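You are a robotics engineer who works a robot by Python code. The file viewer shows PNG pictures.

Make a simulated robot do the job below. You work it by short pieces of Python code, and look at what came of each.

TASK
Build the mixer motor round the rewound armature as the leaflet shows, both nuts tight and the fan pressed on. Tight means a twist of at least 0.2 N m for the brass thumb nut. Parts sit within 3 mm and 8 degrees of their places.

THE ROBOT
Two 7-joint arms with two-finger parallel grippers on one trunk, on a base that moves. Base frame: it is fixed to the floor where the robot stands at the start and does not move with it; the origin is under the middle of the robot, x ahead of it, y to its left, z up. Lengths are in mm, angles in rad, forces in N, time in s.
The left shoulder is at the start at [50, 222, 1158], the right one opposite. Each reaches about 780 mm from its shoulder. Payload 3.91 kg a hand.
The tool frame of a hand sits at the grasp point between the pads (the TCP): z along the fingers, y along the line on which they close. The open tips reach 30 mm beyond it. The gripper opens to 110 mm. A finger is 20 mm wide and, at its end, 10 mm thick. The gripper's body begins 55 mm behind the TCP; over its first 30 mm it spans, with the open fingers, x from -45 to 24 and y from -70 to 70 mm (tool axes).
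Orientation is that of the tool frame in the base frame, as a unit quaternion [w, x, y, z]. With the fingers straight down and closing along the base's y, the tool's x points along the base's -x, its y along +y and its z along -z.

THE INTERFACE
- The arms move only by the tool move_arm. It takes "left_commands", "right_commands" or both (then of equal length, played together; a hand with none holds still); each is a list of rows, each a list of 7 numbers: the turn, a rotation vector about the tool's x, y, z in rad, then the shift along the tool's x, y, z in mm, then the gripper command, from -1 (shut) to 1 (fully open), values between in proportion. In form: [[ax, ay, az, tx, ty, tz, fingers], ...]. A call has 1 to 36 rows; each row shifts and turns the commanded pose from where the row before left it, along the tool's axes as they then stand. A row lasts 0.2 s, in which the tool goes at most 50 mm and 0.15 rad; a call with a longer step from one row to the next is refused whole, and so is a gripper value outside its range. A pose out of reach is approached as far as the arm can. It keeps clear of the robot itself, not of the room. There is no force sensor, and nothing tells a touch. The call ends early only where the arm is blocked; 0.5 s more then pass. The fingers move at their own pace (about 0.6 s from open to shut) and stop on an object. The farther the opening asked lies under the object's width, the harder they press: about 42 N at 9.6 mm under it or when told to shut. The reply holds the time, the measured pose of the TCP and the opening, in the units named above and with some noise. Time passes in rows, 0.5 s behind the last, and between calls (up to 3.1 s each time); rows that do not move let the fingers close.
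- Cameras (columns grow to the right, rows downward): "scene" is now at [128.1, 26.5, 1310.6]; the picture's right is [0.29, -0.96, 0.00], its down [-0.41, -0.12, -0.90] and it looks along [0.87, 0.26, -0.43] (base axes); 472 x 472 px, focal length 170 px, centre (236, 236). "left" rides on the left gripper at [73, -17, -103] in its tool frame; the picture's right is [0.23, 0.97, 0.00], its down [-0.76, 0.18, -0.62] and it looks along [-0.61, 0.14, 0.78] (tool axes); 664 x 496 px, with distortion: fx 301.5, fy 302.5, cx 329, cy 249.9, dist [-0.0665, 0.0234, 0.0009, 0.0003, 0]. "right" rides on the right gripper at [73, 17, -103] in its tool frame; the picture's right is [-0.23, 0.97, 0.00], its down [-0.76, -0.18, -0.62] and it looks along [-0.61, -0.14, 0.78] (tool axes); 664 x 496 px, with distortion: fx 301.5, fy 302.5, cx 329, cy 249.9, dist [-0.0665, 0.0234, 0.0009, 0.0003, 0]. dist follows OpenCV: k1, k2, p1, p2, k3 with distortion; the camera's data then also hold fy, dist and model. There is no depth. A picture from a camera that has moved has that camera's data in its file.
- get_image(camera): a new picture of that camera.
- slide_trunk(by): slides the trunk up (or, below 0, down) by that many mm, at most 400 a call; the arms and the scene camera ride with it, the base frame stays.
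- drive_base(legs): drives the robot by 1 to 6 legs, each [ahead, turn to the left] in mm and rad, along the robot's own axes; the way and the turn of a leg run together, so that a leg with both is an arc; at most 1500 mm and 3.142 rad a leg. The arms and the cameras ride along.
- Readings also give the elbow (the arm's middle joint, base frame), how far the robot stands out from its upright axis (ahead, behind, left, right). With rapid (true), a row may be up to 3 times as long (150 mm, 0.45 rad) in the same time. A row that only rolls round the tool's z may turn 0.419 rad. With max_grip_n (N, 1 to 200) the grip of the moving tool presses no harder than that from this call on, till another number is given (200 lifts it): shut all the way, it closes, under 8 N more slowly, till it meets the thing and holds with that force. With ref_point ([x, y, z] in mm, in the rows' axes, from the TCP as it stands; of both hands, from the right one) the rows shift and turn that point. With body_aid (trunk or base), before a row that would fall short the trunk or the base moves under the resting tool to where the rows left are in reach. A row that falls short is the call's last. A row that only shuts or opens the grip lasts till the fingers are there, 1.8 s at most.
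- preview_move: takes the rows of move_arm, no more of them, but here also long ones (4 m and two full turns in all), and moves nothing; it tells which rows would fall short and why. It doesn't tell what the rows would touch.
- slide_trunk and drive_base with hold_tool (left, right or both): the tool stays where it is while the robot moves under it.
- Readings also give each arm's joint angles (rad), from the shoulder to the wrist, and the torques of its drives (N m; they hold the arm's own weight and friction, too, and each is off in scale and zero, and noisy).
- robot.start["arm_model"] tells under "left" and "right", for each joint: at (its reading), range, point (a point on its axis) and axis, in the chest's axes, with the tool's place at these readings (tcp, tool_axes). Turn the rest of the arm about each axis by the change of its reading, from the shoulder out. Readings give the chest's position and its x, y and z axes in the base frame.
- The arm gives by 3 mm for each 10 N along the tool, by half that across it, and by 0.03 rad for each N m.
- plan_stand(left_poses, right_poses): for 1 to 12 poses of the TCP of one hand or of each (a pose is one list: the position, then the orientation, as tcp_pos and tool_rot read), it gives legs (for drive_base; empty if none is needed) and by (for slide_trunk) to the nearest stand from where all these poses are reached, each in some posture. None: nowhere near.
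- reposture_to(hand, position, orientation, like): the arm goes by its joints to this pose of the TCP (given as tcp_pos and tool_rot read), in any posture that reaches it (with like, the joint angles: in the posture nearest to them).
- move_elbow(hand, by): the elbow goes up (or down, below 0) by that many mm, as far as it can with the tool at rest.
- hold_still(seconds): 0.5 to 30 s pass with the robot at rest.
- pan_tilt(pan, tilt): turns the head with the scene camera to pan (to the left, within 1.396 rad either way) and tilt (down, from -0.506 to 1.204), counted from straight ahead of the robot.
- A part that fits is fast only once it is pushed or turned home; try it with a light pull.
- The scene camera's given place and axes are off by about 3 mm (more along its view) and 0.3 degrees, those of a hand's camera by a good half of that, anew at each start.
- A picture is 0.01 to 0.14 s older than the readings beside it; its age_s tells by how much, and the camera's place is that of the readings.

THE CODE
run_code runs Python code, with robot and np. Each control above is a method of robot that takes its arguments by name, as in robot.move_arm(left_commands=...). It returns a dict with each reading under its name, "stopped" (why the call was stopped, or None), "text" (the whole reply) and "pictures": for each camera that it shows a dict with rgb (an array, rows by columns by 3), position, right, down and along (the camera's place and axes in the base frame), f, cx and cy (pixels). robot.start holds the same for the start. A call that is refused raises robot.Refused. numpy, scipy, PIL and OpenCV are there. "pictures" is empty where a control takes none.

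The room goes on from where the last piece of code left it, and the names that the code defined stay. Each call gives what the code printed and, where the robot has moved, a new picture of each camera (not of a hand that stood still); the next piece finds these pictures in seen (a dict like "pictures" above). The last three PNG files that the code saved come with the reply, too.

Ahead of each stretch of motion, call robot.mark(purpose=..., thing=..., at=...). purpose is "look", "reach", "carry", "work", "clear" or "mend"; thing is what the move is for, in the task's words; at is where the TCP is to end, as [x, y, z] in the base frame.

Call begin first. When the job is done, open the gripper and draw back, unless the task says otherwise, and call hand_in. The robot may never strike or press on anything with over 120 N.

Request:
begin()

```text
The code runs in /workdir/runs/start0.
clock: 0.0
left_tcp_pos: [403.6, 362.3, 1143.7]
left_tool_rot: [0.0, 0.0, 1.0, 0.0]
left_width: 110.1
left_joint angles: [-0.379, 2.182, 0.545, 1.688, 2.138, -1.585, 0.401]
left_joint torques: [6.92, 7.61, 5.01, -2.32, -0.18, 0.15, -0.07]
left_elbow: [132.6, 461.1, 1317.2]
right_tcp_pos: [394.6, -78.9, 1203.6]
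right_tool_rot: [0.0, 0.001, 1.0, 0.001]
right_width: 110.0
right_joint angles: [1.936, 0.41, -1.251, 1.576, -1.199, 2.011, -1.834]
right_joint torques: [12.69, -0.21, 4.0, -0.43, 0.07, 0.13, 0.01]
right_elbow: [305.9, -323.6, 1265.6]
trunk travel left (down, up): [-400.0, 82.0]
robot x, y, heading: [-0.7, 0.3, -0.0]
stands out: [449.0, 293.0, 532.0, 391.0]
chest position: [-0.6, -0.3, 1157.8]
chest axes: [[1.0, 0.0, 0.0], [0.0, 1.0, 0.0], [0.0, 0.0, 1.0]]
head pan, tilt: [0.291, 0.442]
at 0 s; pictures: scene, right, left
```

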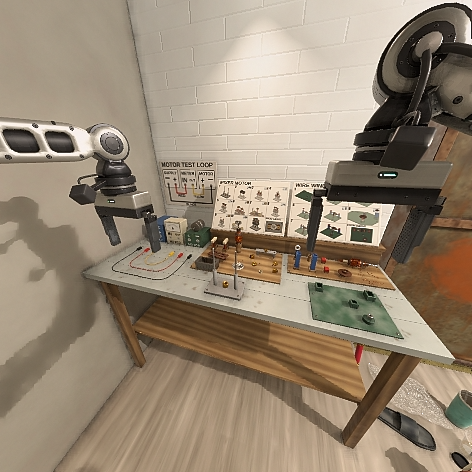

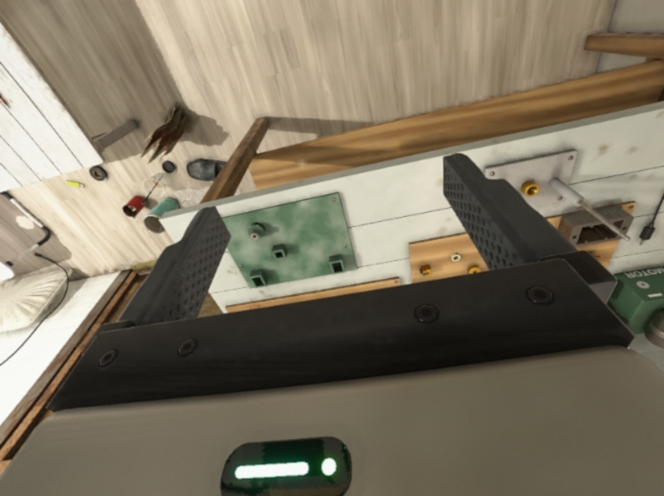

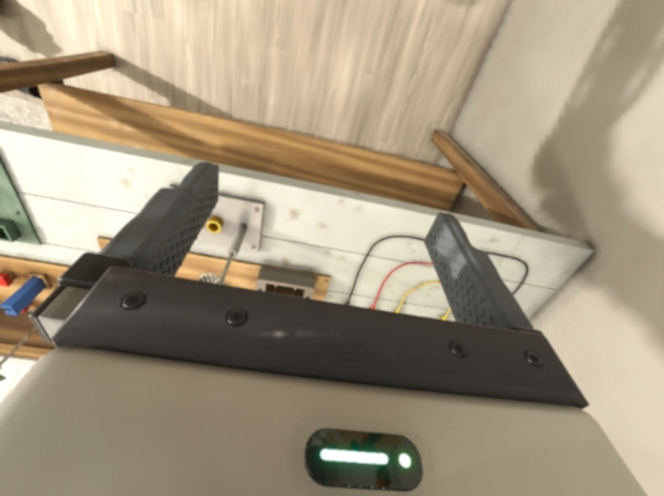

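```python
from PIL import Image
import cv2, json
print(robot.start.keys())
for k,v in robot.start['pictures'].items():
    print(k,{a:(b if a!='rgb' else b.shape) for a,b in v.items()})
print(robot.start['arm_model'])
def save(img,name,box=None,s=1):
    im=Image.fromarray(img)
    if box: im=im.crop(box)
    if s!=1: im=im.resize((int(im.width*s),int(im.height*s)),Image.LANCZOS)
    im.save(name)
sc=robot.start['pictures']['scene']['rgb']
save(sc,'a.png',(140,150,400,340),5)
```

```text
dict_keys(['stopped', 'text', 'clock', 'left_tcp_pos', 'left_tool_rot', 'left_width', 'left_joint angles', 'left_joint torques', 'left_elbow', 'right_tcp_pos', 'right_tool_rot', 'right_width', 'right_joint angles', 'right_joint torques', 'right_elbow', 'trunk travel left (down, up)', 'robot x, y, heading', 'stands out', 'chest position', 'chest axes', 'head pan, tilt', 'pictures', 'arm_model'])
scene {'position': array([ 128.1,   26.5, 1310.6]), 'right': array([ 0.288 , -0.9576,  0.    ]), 'down': array([-0.4092, -0.1231, -0.9041]), 'along': array([ 0.8658,  0.2604, -0.4273]), 'f': 169.7, 'cx': 236.0, 'cy': 236.0, 'age_s': 0.018, 'rgb': (472, 472, 3)}
right {'position': array([ 324.4,  -62.5, 1307.4]), 'right': array([0.2288, 0.9735, 0.0018]), 'down': array([ 0.7602, -0.1798,  0.6244]), 'along': array([ 0.6081, -0.1415, -0.7811]), 'f': 301.5, 'cx': 329.0, 'cy': 249.9, 'fy': 302.5, 'dist': array([-0.0665,  0.0234,  0.0009,  0.0003,  0.    ]), 'model': 'radial', 'age_s': 0.046, 'rgb': (496, 664, 3)}
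left {'position': array([ 331.6,  346.2, 1246.9]), 'right': array([-0.2264,  0.9741, -0.001 ]), 'down': array([0.7608, 0.1775, 0.6242]), 'along': array([ 0.6082,  0.1405, -0.7812]), 'f': 301.5, 'cx': 329.0, 'cy': 249.9, 'fy': 302.5, 'dist': array([-0.0665,  0.0234,  0.0009,  0.0003,  0.    ]), 'model': 'radial', 'age_s': 0.039, 'rgb': (496, 664, 3)}
{'left': {'at': [-0.37839, 2.18114, 0.54402, 1.68826, 2.13873, -1.58528, 0.40212], 'range': [[-1.15192, 2.96706], [-0.40143, 2.56563], [-2.56563, 2.56563], [0.03491, 2.51327], [-2.86234, 2.86234], [-2.00713, 2.00713], [-3.00197, 3.00197]], 'point': [[50.0, 157.8, 0.0], [50.0, 222.2, 0.0], [68.9, 295.4, 47.5], [132.1, 460.2, 160.0], [223.3, 439.8, 172.2], [403.6, 363.3, 175.1], [403.6, 363.3, 120.1]], 'axis': [[0.0, -1.0, 0.0], [0.9292, 0.0, -0.3695], [-0.2117, -0.8195, -0.5325], [0.2218, 0.4904, -0.8428], [-0.9204, 0.3906, -0.015], [-0.3906, -0.9206, -0.0002], [-0.0005, 0.0, 1.0]], 'slides': [False, False, False, False, False, False, False], 'tcp': [403.7, 363.3, -14.9], 'tool_axes': [[-1.0, -0.0008, -0.0005], [-0.0008, 1.0, 0.0], [0.0005, 0.0, -1.0]]}, 'right': {'at': [1.9354, 0.41015, -1.25158, 1.57603, -1.19834, 2.00992, -1.83521], 'range': [[-1.15192, 2.96706], [-0.40143, 2.56563], [-2.56563, 2.56563], [0.03491, 2.51327], [-2.86234, 2.86234], [-2.00713, 2.00713], [-3.00197, 3.00197]], 'point': [[50.0, -157.8, 0.0], [50.0, -222.2, 0.0], [126.5, -257.8, 29.2], [309.8, -323.5, 105.9], [348.8, -250.9, 151.8], [395.3, -80.0, 235.3], [395.3, -79.9, 180.3]], 'axis': [[0.0, -1.0, 0.0], [0.3566, 0.0, -0.9342], [0.8568, -0.3987, 0.327], [-0.4555, -0.2878, 0.8424], [0.2372, 0.8728, 0.4265], [-0.965, 0.2623, -0.0001], [0.0005, 0.0014, -1.0]], 'slides': [False, False, False, False, False, False, False], 'tcp': [395.4, -79.7, 45.3], 'tool_axes':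 [[-1.0, 0.001, -0.0005], [0.001, 1.0, 0.0014], [0.0005, 0.0014, -1.0]]}}
at 0 s; pictures: a.png
```

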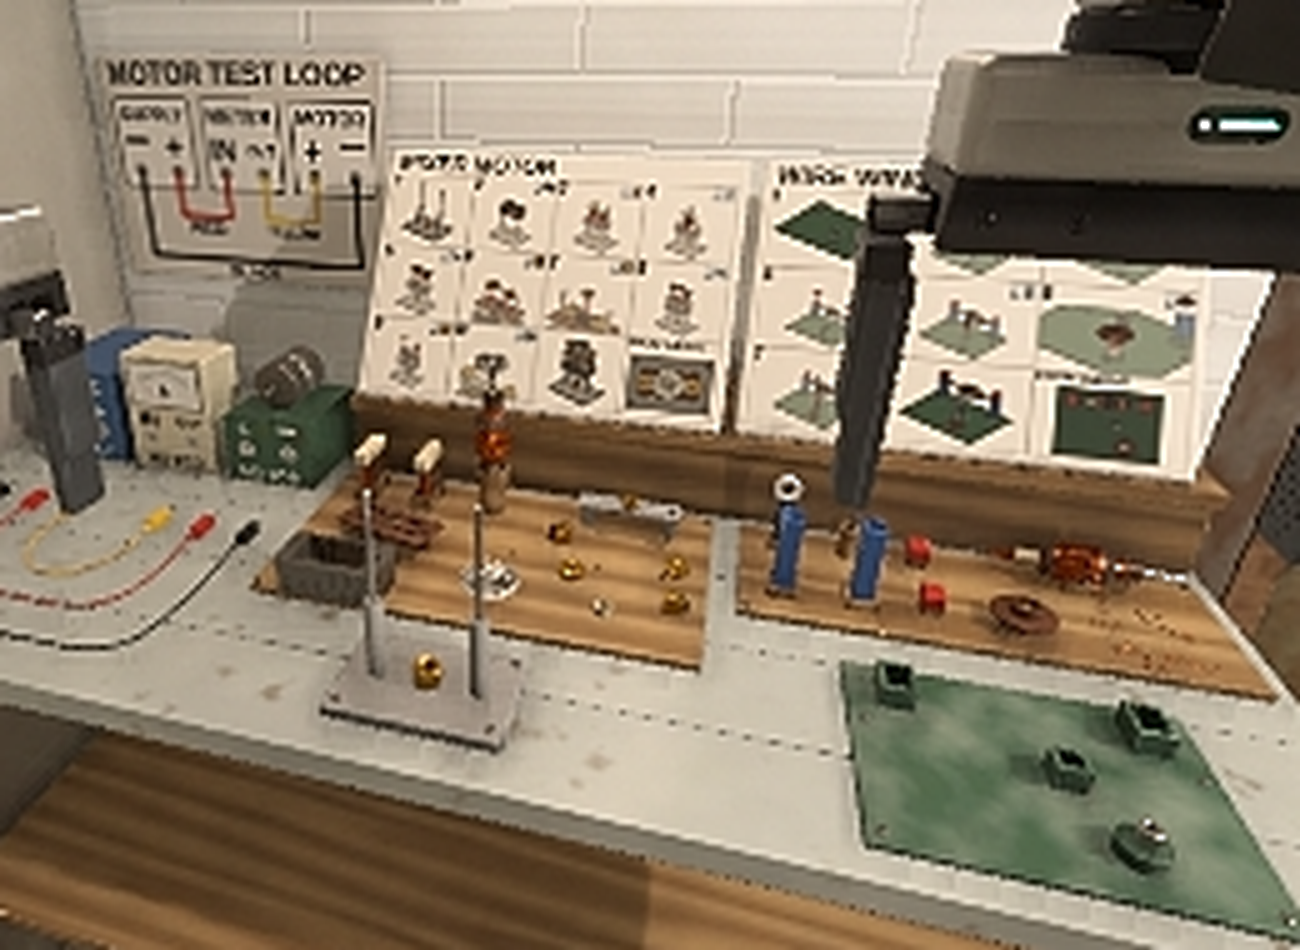

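```python
from scipy.spatial.transform import Rotation as Rot
np.set_printoptions(precision=2,suppress=True,linewidth=150)
def KD(p):
    K=np.array([[p['f'],0,p['cx']],[0,p.get('fy',p['f']),p['cy']],[0,0,1.]])
    return K,np.array(p.get('dist',np.zeros(5)),float)
def CR(p):
    R=np.stack([p['right'],p['down'],p['along']],1)
    U,_,V=np.linalg.svd(R); return U@V
def ray(p,uv):
    K,D=KD(p)
    n=cv2.undistortPointsIter(np.array([[uv]],float),K,D,None,None,(3,50,1e-9))[0,0]
    d=CR(p)@np.array([n[0],n[1],1.]); return np.array(p['position'],float),d/np.linalg.norm(d)
def proj(p,X):
    K,D=KD(p); X=np.atleast_2d(np.array(X,float))
    Xc=(X-p['position'])@CR(p)
    uv,_=cv2.projectPoints(Xc,np.zeros(3),np.zeros(3),K,D); return uv[:,0].squeeze()
def onz(p,uv,z):
    o,d=ray(p,uv); return o+d*(z-o[2])/d[2]
def tri(*obs):
    A=np.zeros((3,3));b=np.zeros(3);rs=[]
    for p,uv in obs:
        o,d=ray(p,uv);M=np.eye(3)-np.outer(d,d);A+=M;b+=M@o;rs.append((o,M))
    X=np.linalg.solve(A,b)
    return X,np.array([np.linalg.norm(M@(X-o)) for o,M in rs])
P0=robot.start['pictures']
print(tri((P0['scene'],(225.5,284)),(P0['left'],(214,226)),(P0['right'],(530,188))))
save(P0['right']['rgb'],'a.png',(380,120,664,330),4)
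save(P0['left']['rgb'],'b.png',(60,150,360,330),4)
```

```text
(array([636.43, 225.15, 840.33]), array([3.28, 4.57, 2.55]))
at 0 s; pictures: a.png, b.png
```

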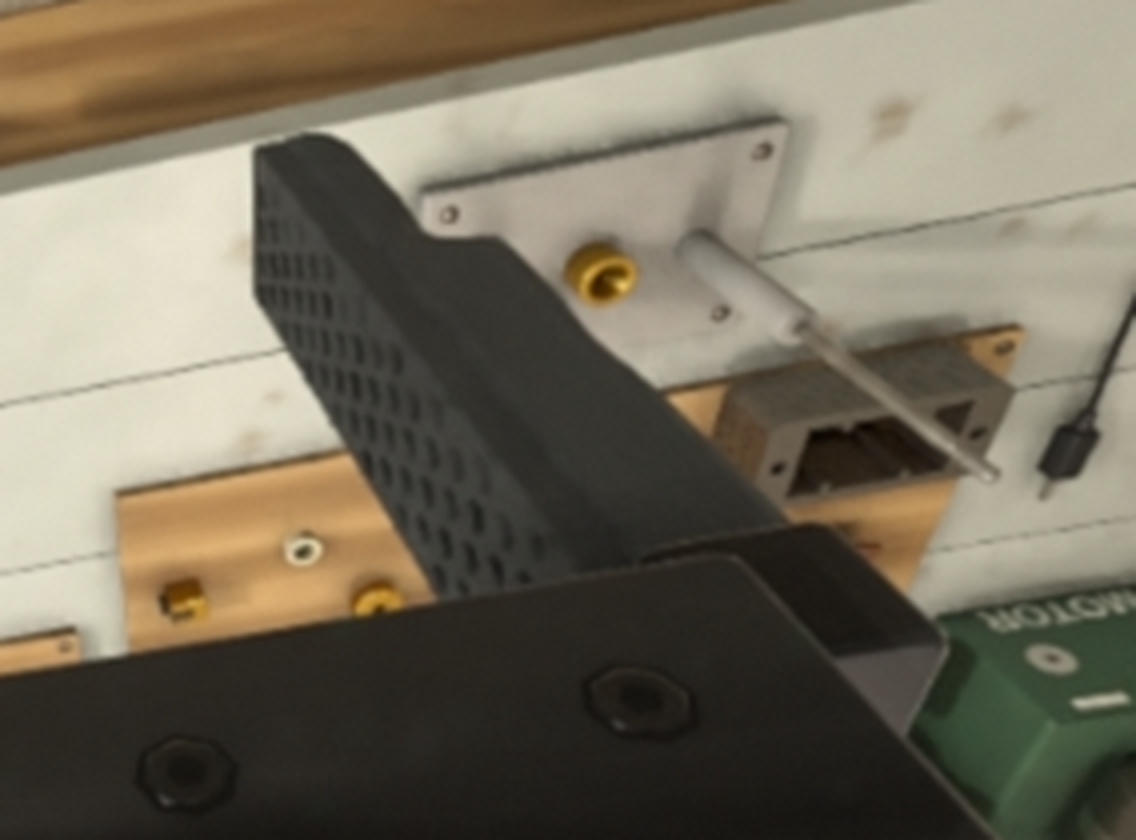

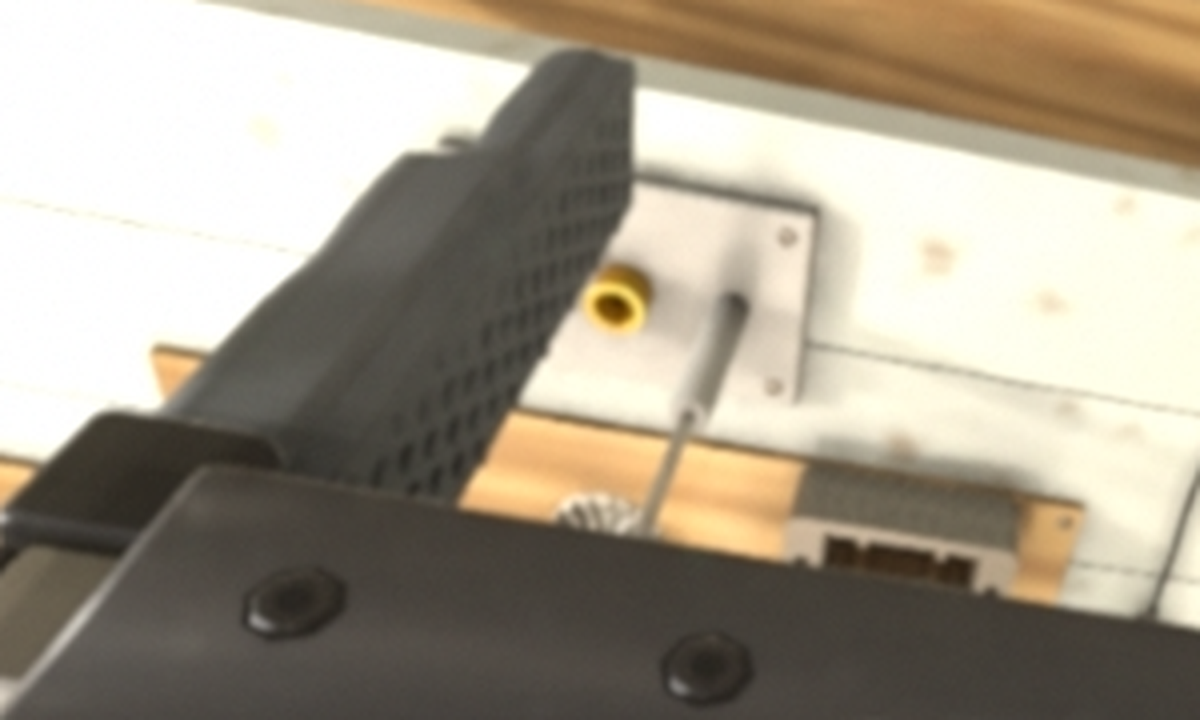

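```python
S=P0['scene'];Lc=P0['left'];Rc=P0['right']
r4=lambda u,v:(380+u/4,120+v/4); l4=lambda u,v:(60+u/4,150+v/4); s5=lambda u,v:(140+u/5,150+v/5)
print('screw FL',tri((Rc,r4(762,150)),(Lc,l4(787,236))))
print('screw BL',tri((Rc,r4(720,312)),(Lc,l4(773,386))))
print('tray screw',tri((Rc,r4(1004,345)),(Lc,l4(1065,522))))
print('tray corner R',tri((Rc,r4(117,493)),(Lc,l4(153,347)),(S,s5(700,668))))
print('post step',tri((Rc,r4(800,325)),(Lc,l4(692,415))))
print('post top',tri((Rc,r4(992,473)),(S,s5(367,490))))
for z in (815,):
    for n,uv in dict(FL=(83,274),FR=(455,360),trayFL=s5(252,588),trayFR=s5(700,668),trayBR=s5(715,520),trayBL=s5(345,480),baseFL=s5(320,712),baseFR=s5(500,752),baseBR=s5(520,660)).items():
        print(n,onz(S,uv,z))
for n,uv in dict(TL=s5(393,148),TR=s5(757,158),BL=s5(358,395),BR=s5(720,432)).items():
    o,d=ray(S,uv);print(n,[o+d*(x-o[0])/d[0] for x in (900,950,1000)])
```

```text
screw FL (array([595.98, 289.79, 833.99]), array([1.96, 1.96]))
screw BL (array([673.65, 290.01, 834.14]), array([1.48, 1.48]))
tray screw (array([725.41, 432.04, 832.18]), array([2.27, 2.27]))
tray corner R (array([724.43,  11.46, 821.25]), array([1.35, 2.43, 2.17]))
post step (array([635.42, 271.19, 904.47]), array([1.54, 1.54]))
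post top (array([ 629.59,  265.31, 1003.74]), array([1.69, 1.69]))
FL [532.98 889.17 815.  ]
FR [ 555.62 -458.83  815.  ]
trayFL [720.66 438.18 815.  ]
trayFR [729.09  10.18 815.  ]
trayBR [982.67   9.56 815.  ]
trayBL [948.82 444.67 815.  ]
baseFL [588.08 298.93 815.  ]
baseFR [589.53 149.44 815.  ]
baseBR [694.51 160.57 815.  ]
TL [array([ 900.  ,  343.66, 1209.91]), array([ 950.  ,  364.21, 1203.39]), array([1000.  ,  384.75, 1196.86])]
TR [array([ 900.  ,   17.46, 1213.33]), array([ 950.  ,   16.88, 1207.03]), array([1000.  ,   16.29, 1200.73])]
BL [array([900.  , 396.42, 952.74]), array([950.  , 420.38, 929.56]), array([1000.  ,  444.34,  906.38])]
BR [array([900.  ,  17.72, 960.31]), array([950.  ,  17.15, 937.62]), array([1000.  ,   16.58,  914.93])]
at 0 s; pictures: none, as the robot has not moved
```

```python
for n,uv in dict(stator=s5(335,560),plate=s5(392,525),brush1=s5(370,490),brush2=s5(425,500),arm=s5(492,510),fan=s5(490,580),g1=s5(558,533),g2=s5(570,572),wh=s5(600,607),g3=s5(676,570),g4=s5(676,603),bridge=s5(632,530)).items():
    print(n,onz(S,uv,838))
q=[0,0,1,0]
r=robot.plan_stand(left_poses=[[636,225,1050]+q,[636,225,880]+q,[900,280,950]+q,[880,400,880]+q,[900,100,860]+q,[770,60,860]+q])
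print(r)
r=robot.plan_stand(left_poses=[[636,225,1050]+q,[636,225,880]+q,[900,280,950]+q,[880,400,880]+q],right_poses=[[636,225,1050]+q,[900,100,860]+q,[770,60,860]+q])
print(r)
```

```text
stator [757.77 364.92 838.  ]
plate [834.59 335.82 838.  ]
brush1 [897.28 388.08 838.  ]
brush2 [893.99 320.58 838.  ]
arm [894.59 243.41 838.  ]
fan [769.5 209.5 838. ]
g1 [869.57 165.03 838.  ]
g2 [804.29 139.4  838.  ]
wh [758.2  102.68 838.  ]
g3 [837.07  41.98 838.  ]
g4 [784.02  37.39 838.  ]
bridge [897.53  92.31 838.  ]
{'stopped': None, 'text': 'legs: [[0.0, 0.464], [335.4, 0.0], [0.0, -0.988]]\nby: 0.0', 'legs': [[0.0, 0.464], [335.4, 0.0], [0.0, -0.988]], 'by': 0.0, 'pictures': {}}
{'stopped': None, 'text': 'legs: None\nby: None', 'legs': None, 'by': None, 'pictures': {}}
at 0 s; pictures: scene
```

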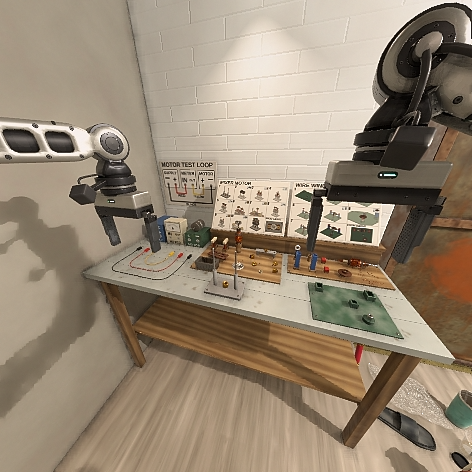

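```python
def endpose(legs):
    x=y=h=0
    for a,t in legs:
        if abs(t)<1e-6: x+=a*np.cos(h);y+=a*np.sin(h)
        else:
            R=a/t; x+=R*(np.sin(h+t)-np.sin(h)); y+=-R*(np.cos(h+t)-np.cos(h)); h+=t
    return round(x),round(y),round(h,3)
for X in (780,820,860,900,940,980,1020):
    r=robot.plan_stand(left_poses=[[X,225,950]+q],right_poses=[[X,-225,950]+q])
    print(X,r['legs'] and endpose(r['legs']),r['by'])
for X in (820,860,900,940):
    r=robot.plan_stand(left_poses=[[X,400,950]+q],right_poses=[[X,50,950]+q])
    print(X,r['legs'] and endpose(r['legs']),r['by'])
# shelf front edge
print(tri((S,(134,328)),(Lc,(462,181))))
print(tri((S,(362,403)),(Rc,(254,156))))
print(robot.preview_move(left_commands=[[0,-0.5,0,0,0,100,1]])['text'])
```

```text
780 (300, 0, 0) 0.0
820 (300, 0, 0) 0.0
860 (300, 0, 0) 0.0
900 (300, 0, 0) 0.0
940 None None
980 None None
1020 None None
820 (300, 225, 0.0) 0.0
860 (300, 225, 0.0) 0.0
900 (300, 225, 0.0) 0.0
940 None None
(array([699.6 , 951.41, 204.72]), array([4.6, 4.6]))
(array([ 636.63, -398.06,  324.  ]), array([3.94, 3.94]))
every row is in reach
at 0 s; pictures: scene
```

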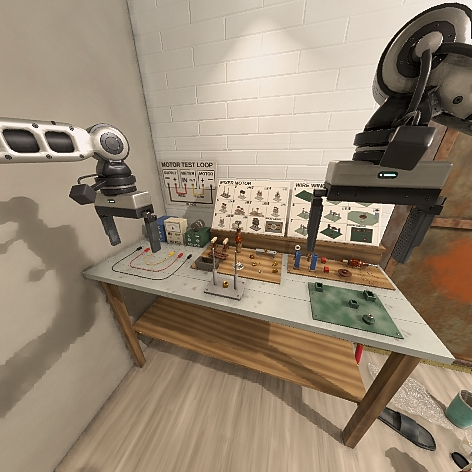

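```python
print('wall',onz(Lc,(455,125),0),onz(Lc,(505,10),0),onz(S,(60,465),0))
from scipy.optimize import fsolve,least_squares
def ep(legs):
    x=y=h=0
    for a,t in legs:
        if abs(t)<1e-6: x+=a*np.cos(h);y+=a*np.sin(h)
        else:
            R=a/t; x+=R*(np.sin(h+t)-np.sin(h)); y+=-R*(np.cos(h+t)-np.cos(h)); h+=t
    return np.array([x,y,h])
th,d=fsolve(lambda v:ep([[70,v[0]],[v[1],0],[70,-v[0]]])[:2]-[295,225],[0.8,200])
legs=[[70,float(th)],[float(d),0],[70,-float(th)]];print(legs)
wall=min(onz(Lc,(455,125),0)[1],onz(Lc,(505,10),0)[1])
if wall>900:
    robot.mark(purpose="reach",thing="mixer motor frame on the bench",at=[698,587,1144])
    r=robot.drive_base(legs=legs);print(r['text'])
    r=robot.pan_tilt(pan=0.0,tilt=0.8);print(r['text'])
```

```text
wall [558.58 920.52   0.  ] [175.39 909.91   0.  ] [139.95 891.67   0.  ]
[[70, 0.7942021562984855], [241.5059178273211, 0], [70, -0.7942021562984855]]
clock: 6.2
left_tcp_pos: [708.6, 574.6, 1142.3]
left_tool_rot: [0.0, 0.011, 1.0, 0.0]
left_width: 110.1
left_joint angles: [-0.379, 2.18, 0.543, 1.688, 2.138, -1.585, 0.401]
left_joint torques: [6.83, 7.51, 5.13, -2.49, -0.15, 0.12, -0.07]
left_elbow: [438.9, 676.8, 1318.6]
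right_tcp_pos: [691.7, 130.4, 1202.0]
right_tool_rot: [0.001, 0.012, 1.0, 0.001]
right_width: 110.0
right_joint angles: [1.934, 0.412, -1.251, 1.578, -1.199, 2.011, -1.834]
right_joint torques: [13.14, -0.45, 3.98, -0.45, 0.13, 0.17, 0.03]
right_elbow: [599.8, -112.3, 1262.7]
trunk travel left (down, up): [-400.0, 82.0]
robot x, y, heading: [297.1, 219.3, -0.018]
stands out: [449.0, 293.0, 532.0, 392.0]
chest position: [297.5, 220.1, 1157.1]
chest axes: [[0.9998, -0.022, -0.0002], [0.022, 0.9998, 0.0002], [0.0002, -0.0002, 1.0]]
head pan, tilt: [0.291, 0.442]
clock: 7.4
left_tcp_pos: [708.6, 574.6, 1142.3]
left_tool_rot: [0.0, 0.011, 1.0, 0.0]
left_width: 110.1
left_joint angles: [-0.379, 2.18, 0.543, 1.688, 2.138, -1.585, 0.401]
left_joint torques: [6.97, 7.61, 5.04, -2.59, -0.15, 0.11, -0.07]
left_elbow: [437.6, 676.3, 1317.3]
right_tcp_pos: [691.4, 130.6, 1202.2]
right_tool_rot: [0.001, 0.012, 1.0, 0.001]
right_width: 110.0
right_joint angles: [1.934, 0.412, -1.25, 1.578, -1.199, 2.011, -1.834]
right_joint torques: [12.33, -0.23, 4.1, -0.71, 0.1, 0.14, 0.0]
right_elbow: [599.8, -112.3, 1262.7]
trunk travel left (down, up): [-400.0, 82.0]
robot x, y, heading: [297.1, 219.3, -0.018]
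stands out: [449.0, 293.0, 532.0, 392.0]
chest position: [297.4, 220.3, 1157.1]
chest axes: [[0.9998, -0.0223, 0.0], [0.0223, 0.9998, 0.0], [0.0, 0.0, 1.0]]
head pan, tilt: [0.0, 0.801]
at 7 s; pictures: scene, right, left
```

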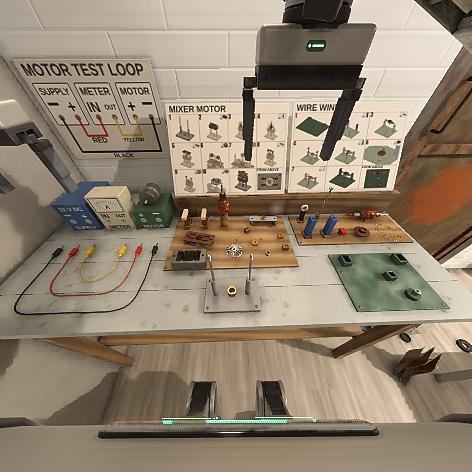

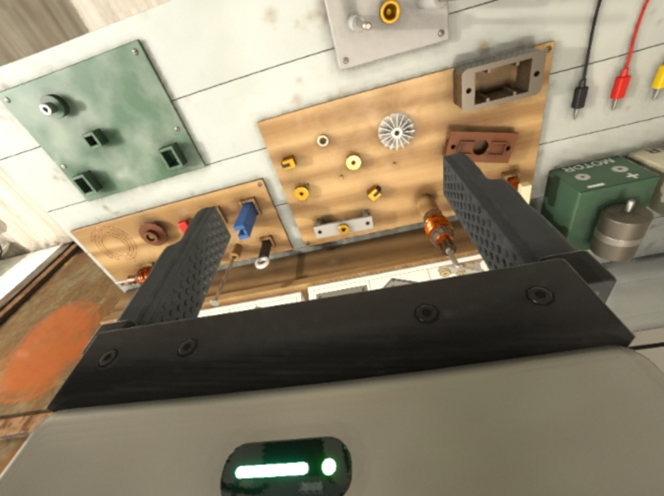

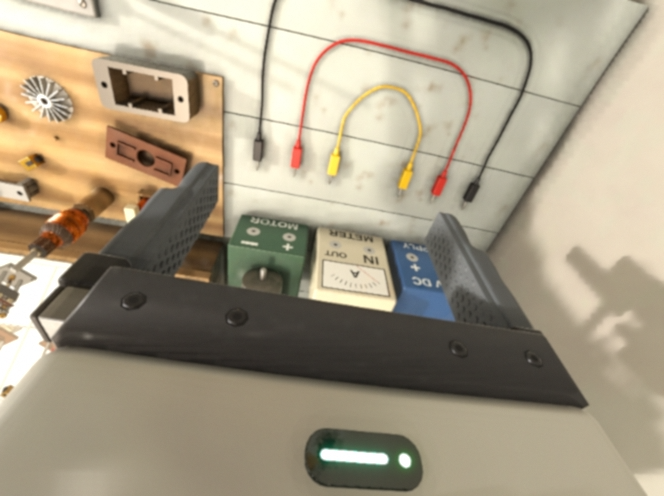

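```python
def shot(cam,n=4):
    ps=[robot.get_image(camera=cam)['pictures'][cam] for _ in range(n)]
    p=dict(ps[-1]); p['rgb']=np.mean([x['rgb'].astype(float) for x in ps],0).round().astype(np.uint8)
    for k in ('position','right','down','along'): p[k]=np.mean([x[k] for x in ps],0)
    p['spread']=np.std([x['position'] for x in ps],0)
    return p
P1={c:shot(c) for c in ('scene','left','right')}
print({c:(P1[c]['position'],P1[c]['spread']) for c in P1})
save(P1['scene']['rgb'],'a.png',(155,95,315,320),6)
save(P1['right']['rgb'],'b.png',(250,0,570,290),4)
save(P1['left']['rgb'],'c.png',(0,0,240,320),4)
print(robot.get_image(camera='left').keys())
```

```text
{'scene': (array([ 417.7,  217.5, 1279.3]), array([0., 0., 0.])), 'left': (array([ 636. ,  559.3, 1245.6]), array([0., 0., 0.])), 'right': (array([ 620.1,  148.8, 1308. ]), array([0., 0., 0.]))}
dict_keys(['stopped', 'text', 'taken', 'pictures'])
at 7 s; pictures: a.png, b.png, c.png
```

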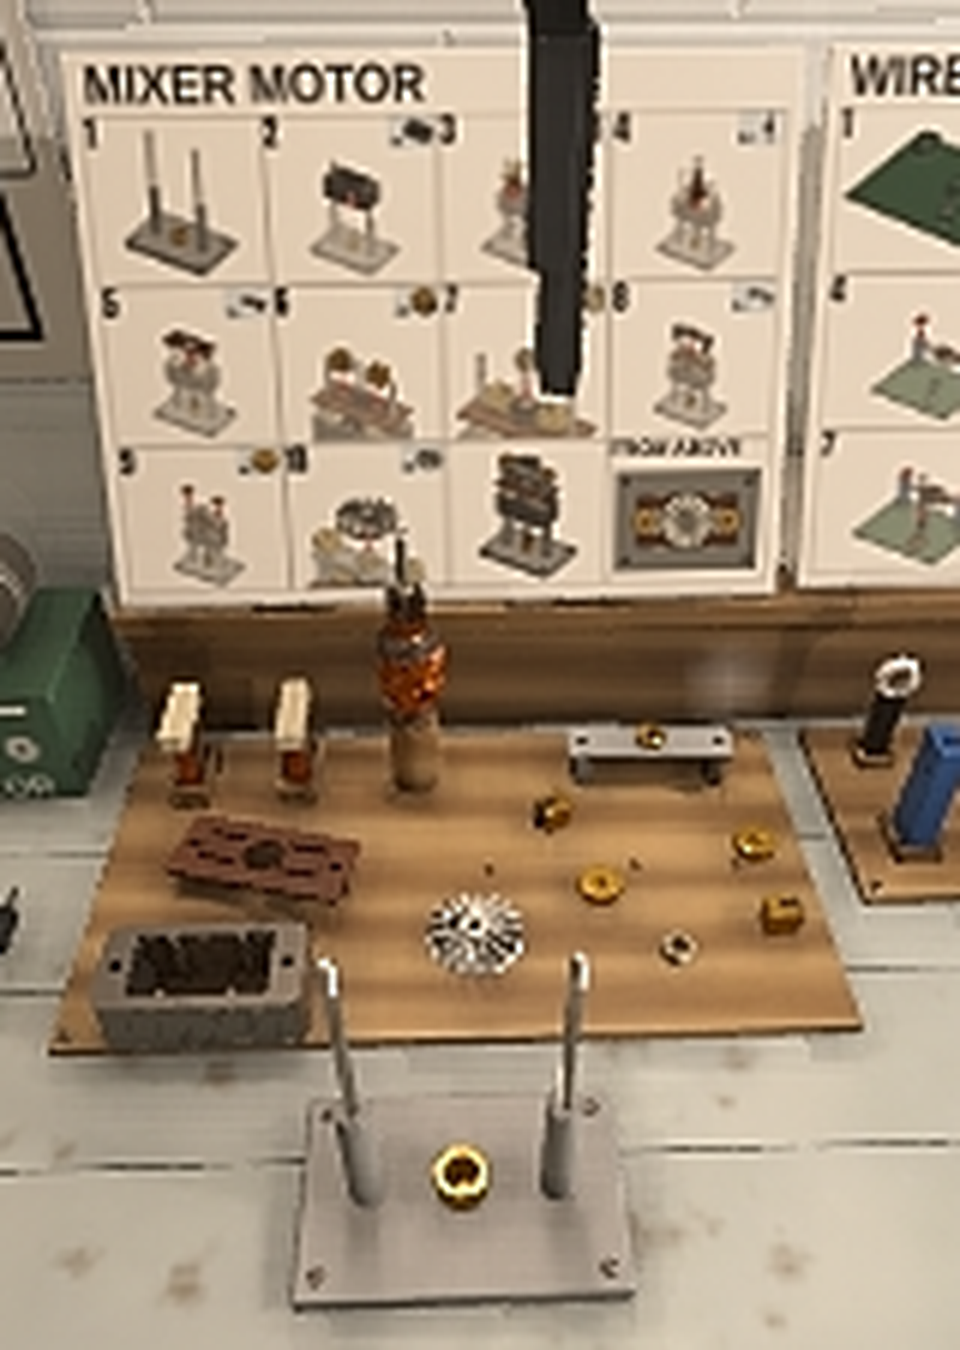

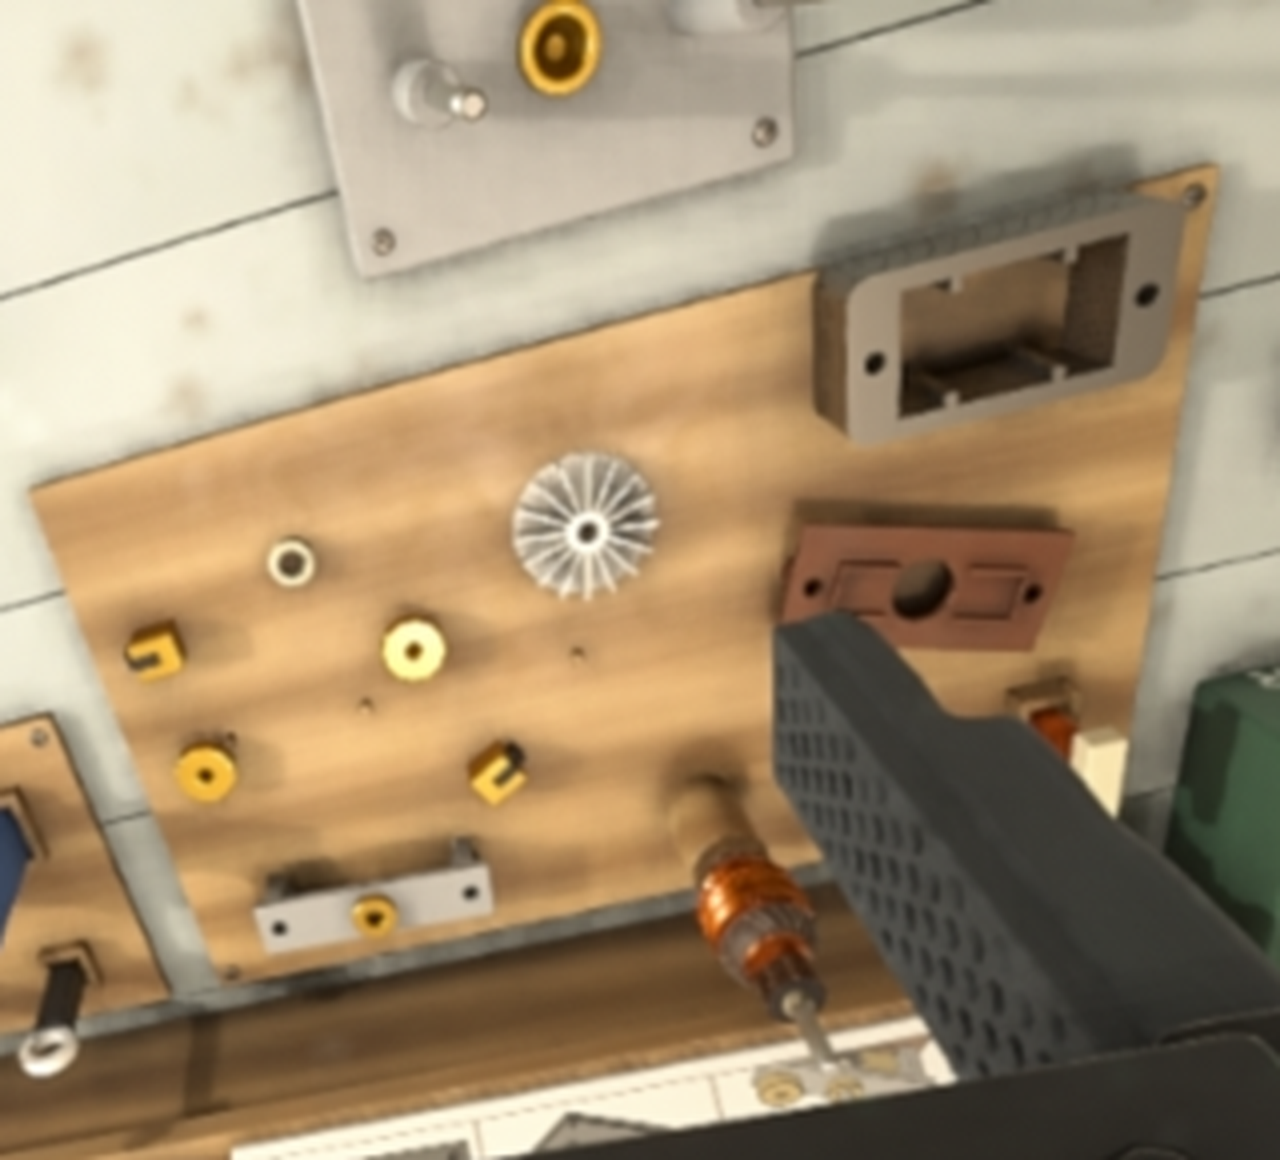

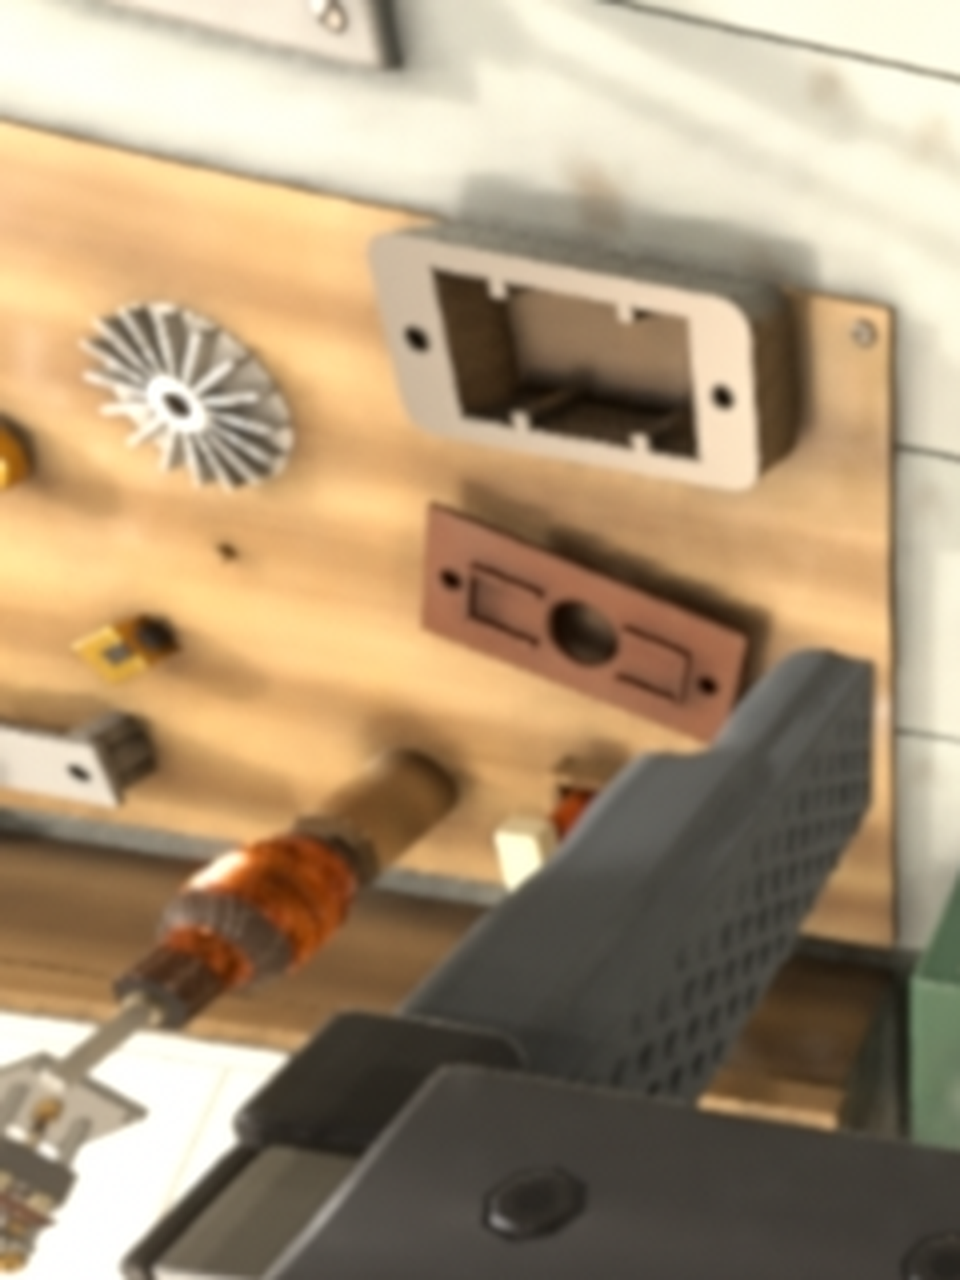

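```python
s6=lambda u,v:(155+u/6-.5+1/12,95+v/6-.5+1/12)
rr=lambda u,v:(250+u/4-.375,v/4-.375); ll=lambda u,v:(u/4-.375,v/4-.375)
S1,L1,R1=P1['scene'],P1['left'],P1['right']
LF={}
for n,a,b in (('TL',(393,148),(58,52)),('TR',(757,158),(815,45)),('BL',(358,395),(122,605)),('BR',(720,432),(778,592))):
    LF[n]=tri((S,s5(*a)),(S1,s6(*b)));print(n,LF[n])
for n,a,b,c in (('statorR',(875,362),(416,338),(287,961)),('statorL',(1147,294),(722,397),(115,965)),('plateR',(812,587),(450,579),(334,866)),('plateL',(1033,593),(707,685),(192,853)),
    ('fan',(587,532),(177,404),(473,925)),('bridgeL',(470,892),(79,772),(583,741)),('screwBL',(764,131),(331,14),(326,1114)),('tscrew',(1195,195),(862,332),(66,1037)),('comm',(793,1003),(143,1005),(403,592)),('shafttop',(829,1062),(60,1075),(400,542))):
    print(n,tri((R1,rr(*a)),(L1,ll(*b))),tri((R1,rr(*a)),(L1,ll(*b)),(S1,s6(*c))))

AM=robot.start['arm_model']
def qR(q): return Rot.from_quat([q[1],q[2],q[3],q[0]]).as_matrix()
def Rq(R):
    x=Rot.from_matrix(R).as_quat(); return [float(x[3]),float(x[0]),float(x[1]),float(x[2])]
def fk(h,qq,allp=False):
    m=AM[h];R=np.eye(3);t=np.zeros(3);pts=[]
    for i in range(7):
        p=np.array(m['point'][i]);a=np.array(m['axis'][i]);a=a/np.linalg.norm(a)
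        pts.append(R@p+t)
        Ri=Rot.from_rotvec(a*(qq[i]-m['at'][i])).as_matrix()
        t=R@(p-Ri@p)+t;R=R@Ri
    C=np.array(ST['chest axes']).T;c=np.array(ST['chest position'])
    P=C@(R@np.array(m['tcp'])+t)+c;RR=C@R@np.array(m['tool_axes']).T
    if allp: return P,RR,[C@p+c for p in pts]
    return P,RR
ST=r
for h in('left','right'): print(fk(h,ST[h+'_joint angles']),ST[h+'_tcp_pos'])
```

```text
TL (array([1138.27,  441.43, 1179.92]), array([1.09, 1.09]))
TR (array([1145.76,   14.59, 1182.08]), array([0.28, 0.28]))
BL (array([1025.6 ,  454.89,  895.65]), array([1.73, 1.73]))
BR (array([994.3 ,  16.13, 918.78]), array([1.27, 1.27]))
statorR (array([745.72, 313.96, 860.85]), array([1.32, 1.32])) (array([745.62, 314.07, 860.62]), array([1.16, 1.49, 0.39]))
statorL (array([745.22, 402.47, 862.15]), array([1.4, 1.4])) (array([745.1 , 402.52, 861.29]), array([1.1 , 1.78, 0.76]))
plateR (array([827.77, 296.86, 843.81]), array([0.85, 0.85])) (array([827.45, 297.51, 844.42]), array([1.17, 0.88, 0.98]))
plateL (array([849.92, 382.58, 845.94]), array([0.73, 0.73])) (array([849.25, 383.76, 841.93]), array([1.67, 3.92, 5.29]))
fan (array([789.1 , 214.5 , 833.48]), array([1.01, 1.01])) (array([788.67, 215.92, 834.75]), array([1.91, 1.  , 1.8 ]))
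bridgeL (array([931.05, 140.94, 849.05]), array([0.21, 0.21])) (array([930.32, 142.32, 850.22]), array([1.4 , 0.17, 1.5 ]))
screwBL (array([674.21, 289.39, 827.11]), array([1.99, 1.99])) (array([674.25, 290.3 , 828.53]), array([2.5 , 1.81, 1.32]))
tscrew (array([727.03, 433.57, 827.79]), array([1.7, 1.7])) (array([726.77, 433.61, 825.56]), array([1.41, 2.51, 1.64]))
comm (array([928.23, 249.49, 966.73]), array([0.13, 0.13])) (array([927.12, 251.46, 966.79]), array([2.28, 1.22, 3.24]))
shafttop (array([ 927.35,  251.47, 1000.08]), array([0.61, 0.61])) (array([926.89, 252.46, 998.96]), array([1.9 , 1.19, 2.78]))
(array([ 709.12,  575.01, 1141.61]), array([[-1.  ,  0.02, -0.  ],
       [ 0.02,  1.  , -0.  ],
       [ 0.  , -0.  , -1.  ]])) [708.6, 574.6, 1142.3]
(array([ 690.82,  131.15, 1202.25]), array([[-1.  ,  0.02,  0.  ],
       [ 0.02,  1.  ,  0.  ],
       [-0.  ,  0.  , -1.  ]])) [691.4, 130.6, 1202.2]
at 7 s; pictures: none, as the robot has not moved
```

```python
from scipy.spatial.transform import Slerp
CMD={h:[np.array(ST[h+'_tcp_pos'],float),qR(ST[h+'_tool_rot']),1.0] for h in('left','right')}
RD=np.array([[-1.,0,0],[0,1,0],[0,0,-1]])
def Rz(a): return Rot.from_rotvec([0,0,a]).as_matrix()
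def Ry(a): return Rot.from_rotvec([0,a,0]).as_matrix()
def Rx(a): return Rot.from_rotvec([a,0,0]).as_matrix()
def ori(yaw=0,pitch=0):
    "degrees; pitch>0 swings the fingers forward (away from the camera side)"
    return Rz(np.radians(yaw))@Ry(-np.radians(pitch))@RD
def G(w): return float(np.clip(w/55.-1,-1,1))
def rv(R): return Rot.from_matrix(R).as_rotvec()
def interp(a,b,t):
    return [a[0]+(b[0]-a[0])*t, a[1]@Rot.from_rotvec(rv(a[1].T@b[1])*t).as_matrix(), a[2]+(b[2]-a[2])*t]
def plan(h,wps,v=45,w=0.13,blend=30,start=None):
    "wps: dicts p,R,g,v(mm per row on the leg that ends there),b(blend at that corner)"
    cur=[x.copy() if hasattr(x,'copy') else x for x in (start or CMD[h])]
    N=[cur];V=[];B=[]
    for x in wps:
        cur=[np.array(x.get('p',cur[0]),float),x.get('R',cur[1]),x.get('g',cur[2])];N.append(cur);V.append(x.get('v',v));B.append(x.get('b',blend))
    Ls=[max(np.linalg.norm(N[i+1][0]-N[i][0]),np.linalg.norm(rv(N[i][1].T@N[i+1][1]))*200,1e-6) for i in range(len(V))]
    D=[N[0]];DV=[V[0]]
    for i in range(len(V)):
        t0=min(B[i-1]/Ls[i],.45) if i>0 else 0; t1=1-min(B[i]/Ls[i],.45) if i<len(V)-1 else 1
        for t in np.linspace(t0,t1,40)[1:]: D.append(interp(N[i],N[i+1],t));DV.append(V[i])
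        if i<len(V)-1:
            a=interp(N[i],N[i+1],t1);c=interp(N[i+1],N[i+2],min(B[i]/Ls[i+1],.45))
            for t in np.linspace(0,1,16)[1:]:
                D.append(interp(interp(a,N[i+1],t),interp(N[i+1],c,t),t));DV.append(V[i]+(V[i+1]-V[i])*t)
    dt=[max(np.linalg.norm(D[i+1][0]-D[i][0])/DV[i+1],np.linalg.norm(rv(D[i][1].T@D[i+1][1]))/w,abs(D[i+1][2]-D[i][2])/0.7,1e-9) for i in range(len(D)-1)]
    T=np.r_[0,np.cumsum(dt)];tot=T[-1]
    n=max(1,int(np.ceil(tot+ (0.9 if tot>1.5 else 0)-1e-6)))
    wt=np.ones(n)
    if n>=3: wt[0]=.55;wt[-1]=.55
    ts=np.cumsum(wt)/wt.sum()*tot
    out=[]
    for t in ts:
        i=min(np.searchsorted(T,t)-1,len(D)-2);i=max(i,0)
        out.append(interp(D[i],D[i+1],min(1,(t-T[i])/(T[i+1]-T[i]))))
    out[-1]=N[-1]
    return out
def torows(h,poses,start=None):
    a=start or CMD[h];rows=[]
    for b in poses:
        rows.append([float(x) for x in np.r_[rv(a[1].T@b[1]),a[1].T@(b[0]-a[0]),b[2]]]);a=b
    return rows
def meas(h): return np.array(ST[h+'_tcp_pos'],float),qR(ST[h+'_tool_rot'])
def rep(h):
    p,R=meas(h)
    print(h,'tcp',p,'err',p-CMD[h][0],'rot err deg',np.degrees(rv(R@CMD[h][1].T)),'w',ST[h+'_width'],'q',np.array(ST[h+'_joint angles']),'tq',np.array(ST[h+'_joint torques']),'elbow',ST[h+'_elbow'])
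LOG=[]
def play(left=None,right=None,preview=False,quiet=False,**kw):
    global ST
    P={h:p for h,p in (('left',left),('right',right)) if p}
    n=max(len(p) for p in P.values())
    P={h:p+[p[-1]]*(n-len(p)) for h,p in P.items()}
    if preview:
        t=robot.preview_move(**{h+'_commands':torows(h,p[:36]) for h,p in P.items()})['text'];print('preview',n,t);return t
    for i in range(0,n,36):
        r=robot.move_arm(**{h+'_commands':torows(h,p[i:i+36]) for h,p in P.items()},**kw)
        ST=r;LOG.append({k:v for k,v in r.items() if k!='pictures'})
        for h,p in P.items(): CMD[h]=list(p[i:i+36][-1])
        if r['stopped']: print('STOPPED',r['stopped'],r['text']);break
    if not quiet:
        for h in P: rep(h)
    return r
ps=plan('right',[dict(p=[975,185,1125],R=ori(0,42))])
t=play(right=ps,preview=True)
if 'every row' in t:
    robot.mark(purpose="look",thing="mixer motor leaflet",at=[975,185,1125])
    r=play(right=ps);print(r['text'],r['pictures'].keys())
    LA=shot('right',6);save(LA['rgb'][::-1,::-1],'a.png',(0,150,664,496),2.5)
```

```text
preview 8 every row is in reach
right tcp [ 974.   185.6 1127. ] err [-1.   0.6  2. ] rot err deg [-0.21  0.42 -0.08] w 110.0 q [ 1.84  0.04 -1.69  0.84 -1.83  1.17 -2.28] tq [15.92  1.24  3.32 -0.54 -0.44 -0.36  0.01] elbow [629.1, -0.4, 1231.0]
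clock: 9.5
left_tcp_pos: [708.6, 574.6, 1142.4]
left_tool_rot: [0.0, 0.011, 1.0, 0.0]
left_width: 110.1
left_joint angles: [-0.377, 2.182, 0.543, 1.688, 2.14, -1.587, 0.401]
left_joint torques: [6.53, 7.61, 4.75, -2.92, -0.12, 0.09, -0.1]
left_elbow: [437.7, 677.7, 1317.9]
right_tcp_pos: [974.0, 185.6, 1127.0]
right_tool_rot: [0.355, 0.0, 0.935, -0.002]
right_width: 110.0
right_joint angles: [1.84, 0.038, -1.688, 0.841, -1.834, 1.168, -2.276]
right_joint torques: [15.92, 1.24, 3.32, -0.54, -0.44, -0.36, 0.01]
right_elbow: [629.1, -0.4, 1231.0]
right joints allow a turn about the tool's z of: [5.411, -0.698]
trunk travel left (down, up): [-400.0, 82.0]
robot x, y, heading: [297.1, 219.3, -0.018]
stands out: [706.0, 293.0, 532.0, 293.0]
chest position: [296.4, 219.7, 1157.5]
chest axes: [[0.9998, -0.0223, 0.0], [0.0223, 0.9998, 0.0], [0.0, 0.0, 1.0]]
head pan, tilt: [-0.002, 0.801] dict_keys([])
at 9 s; pictures: scene, right, a.png
```

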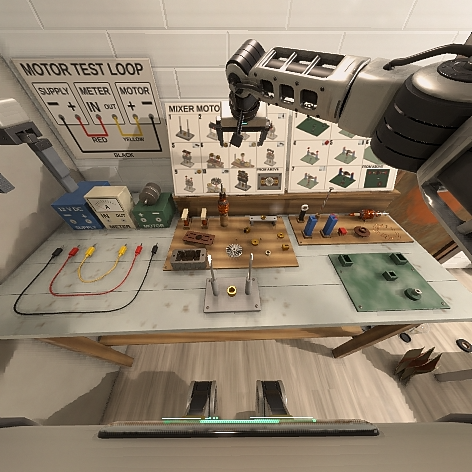

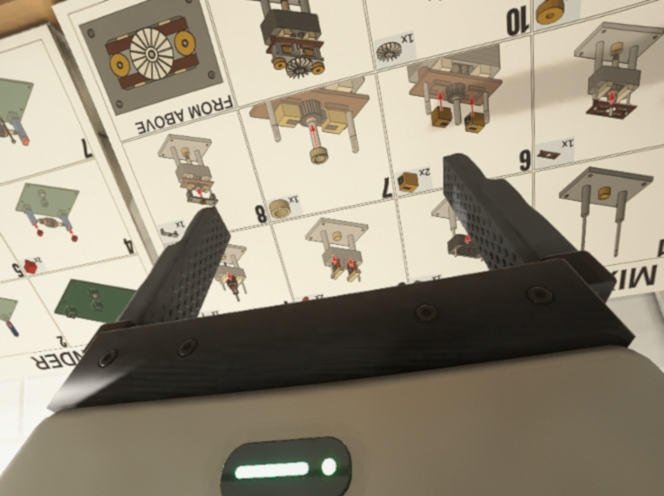

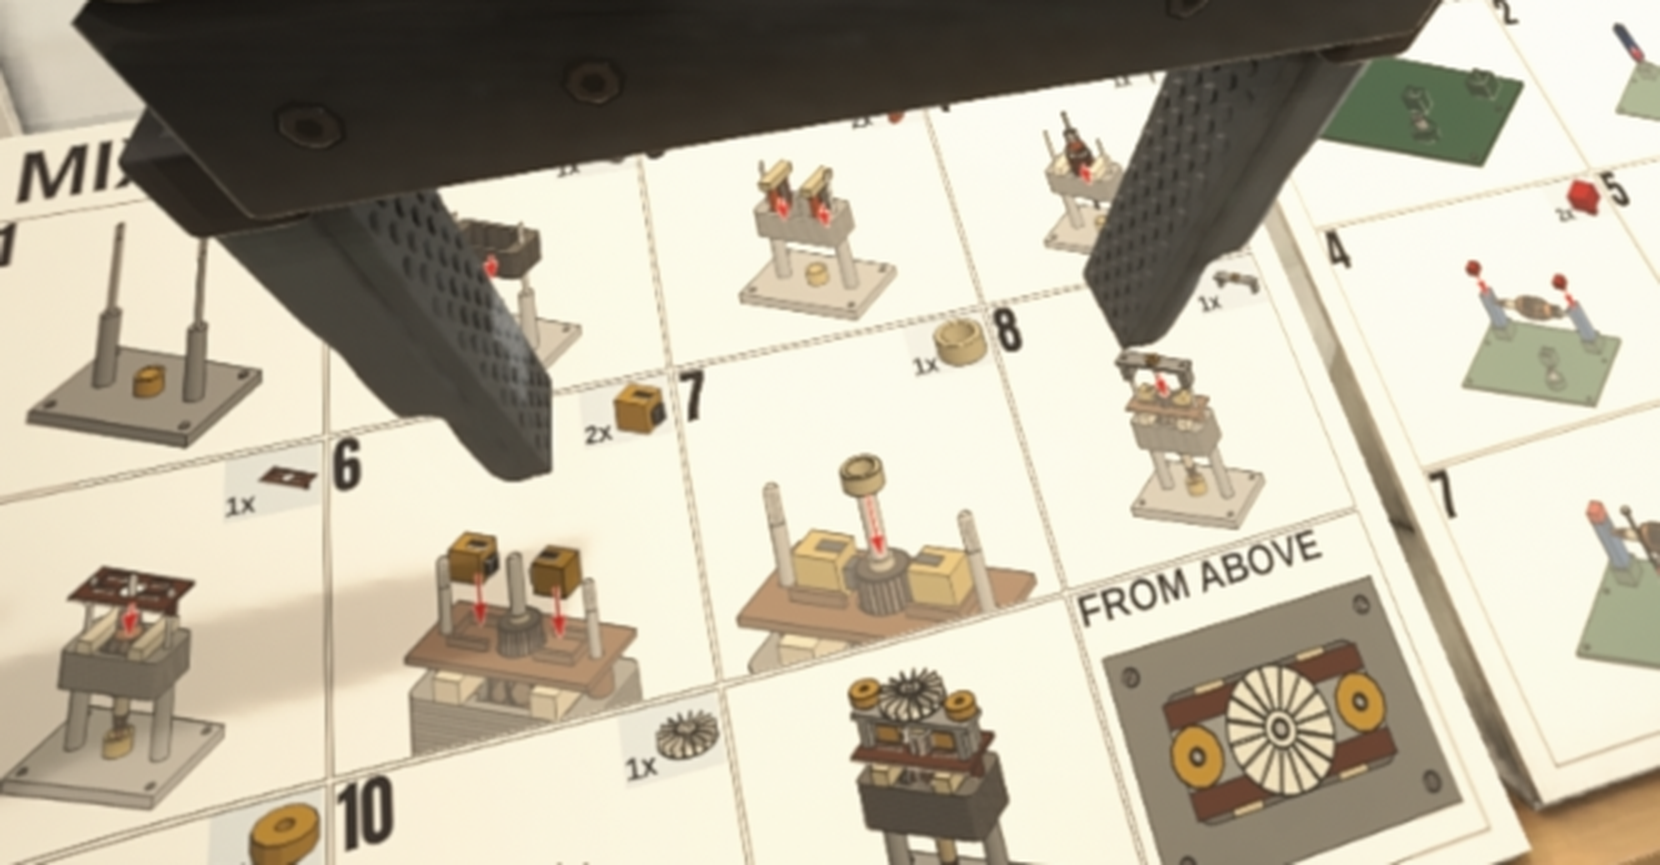

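```python
im=LA['rgb'][::-1,::-1]
save(im,'a.png',(280,185,460,300),8)
save(im,'b.png',(0,345,270,480),6)
save(im,'c.png',(285,275,600,496),5)
```

```text
at 9 s; pictures: a.png, b.png, c.png
```

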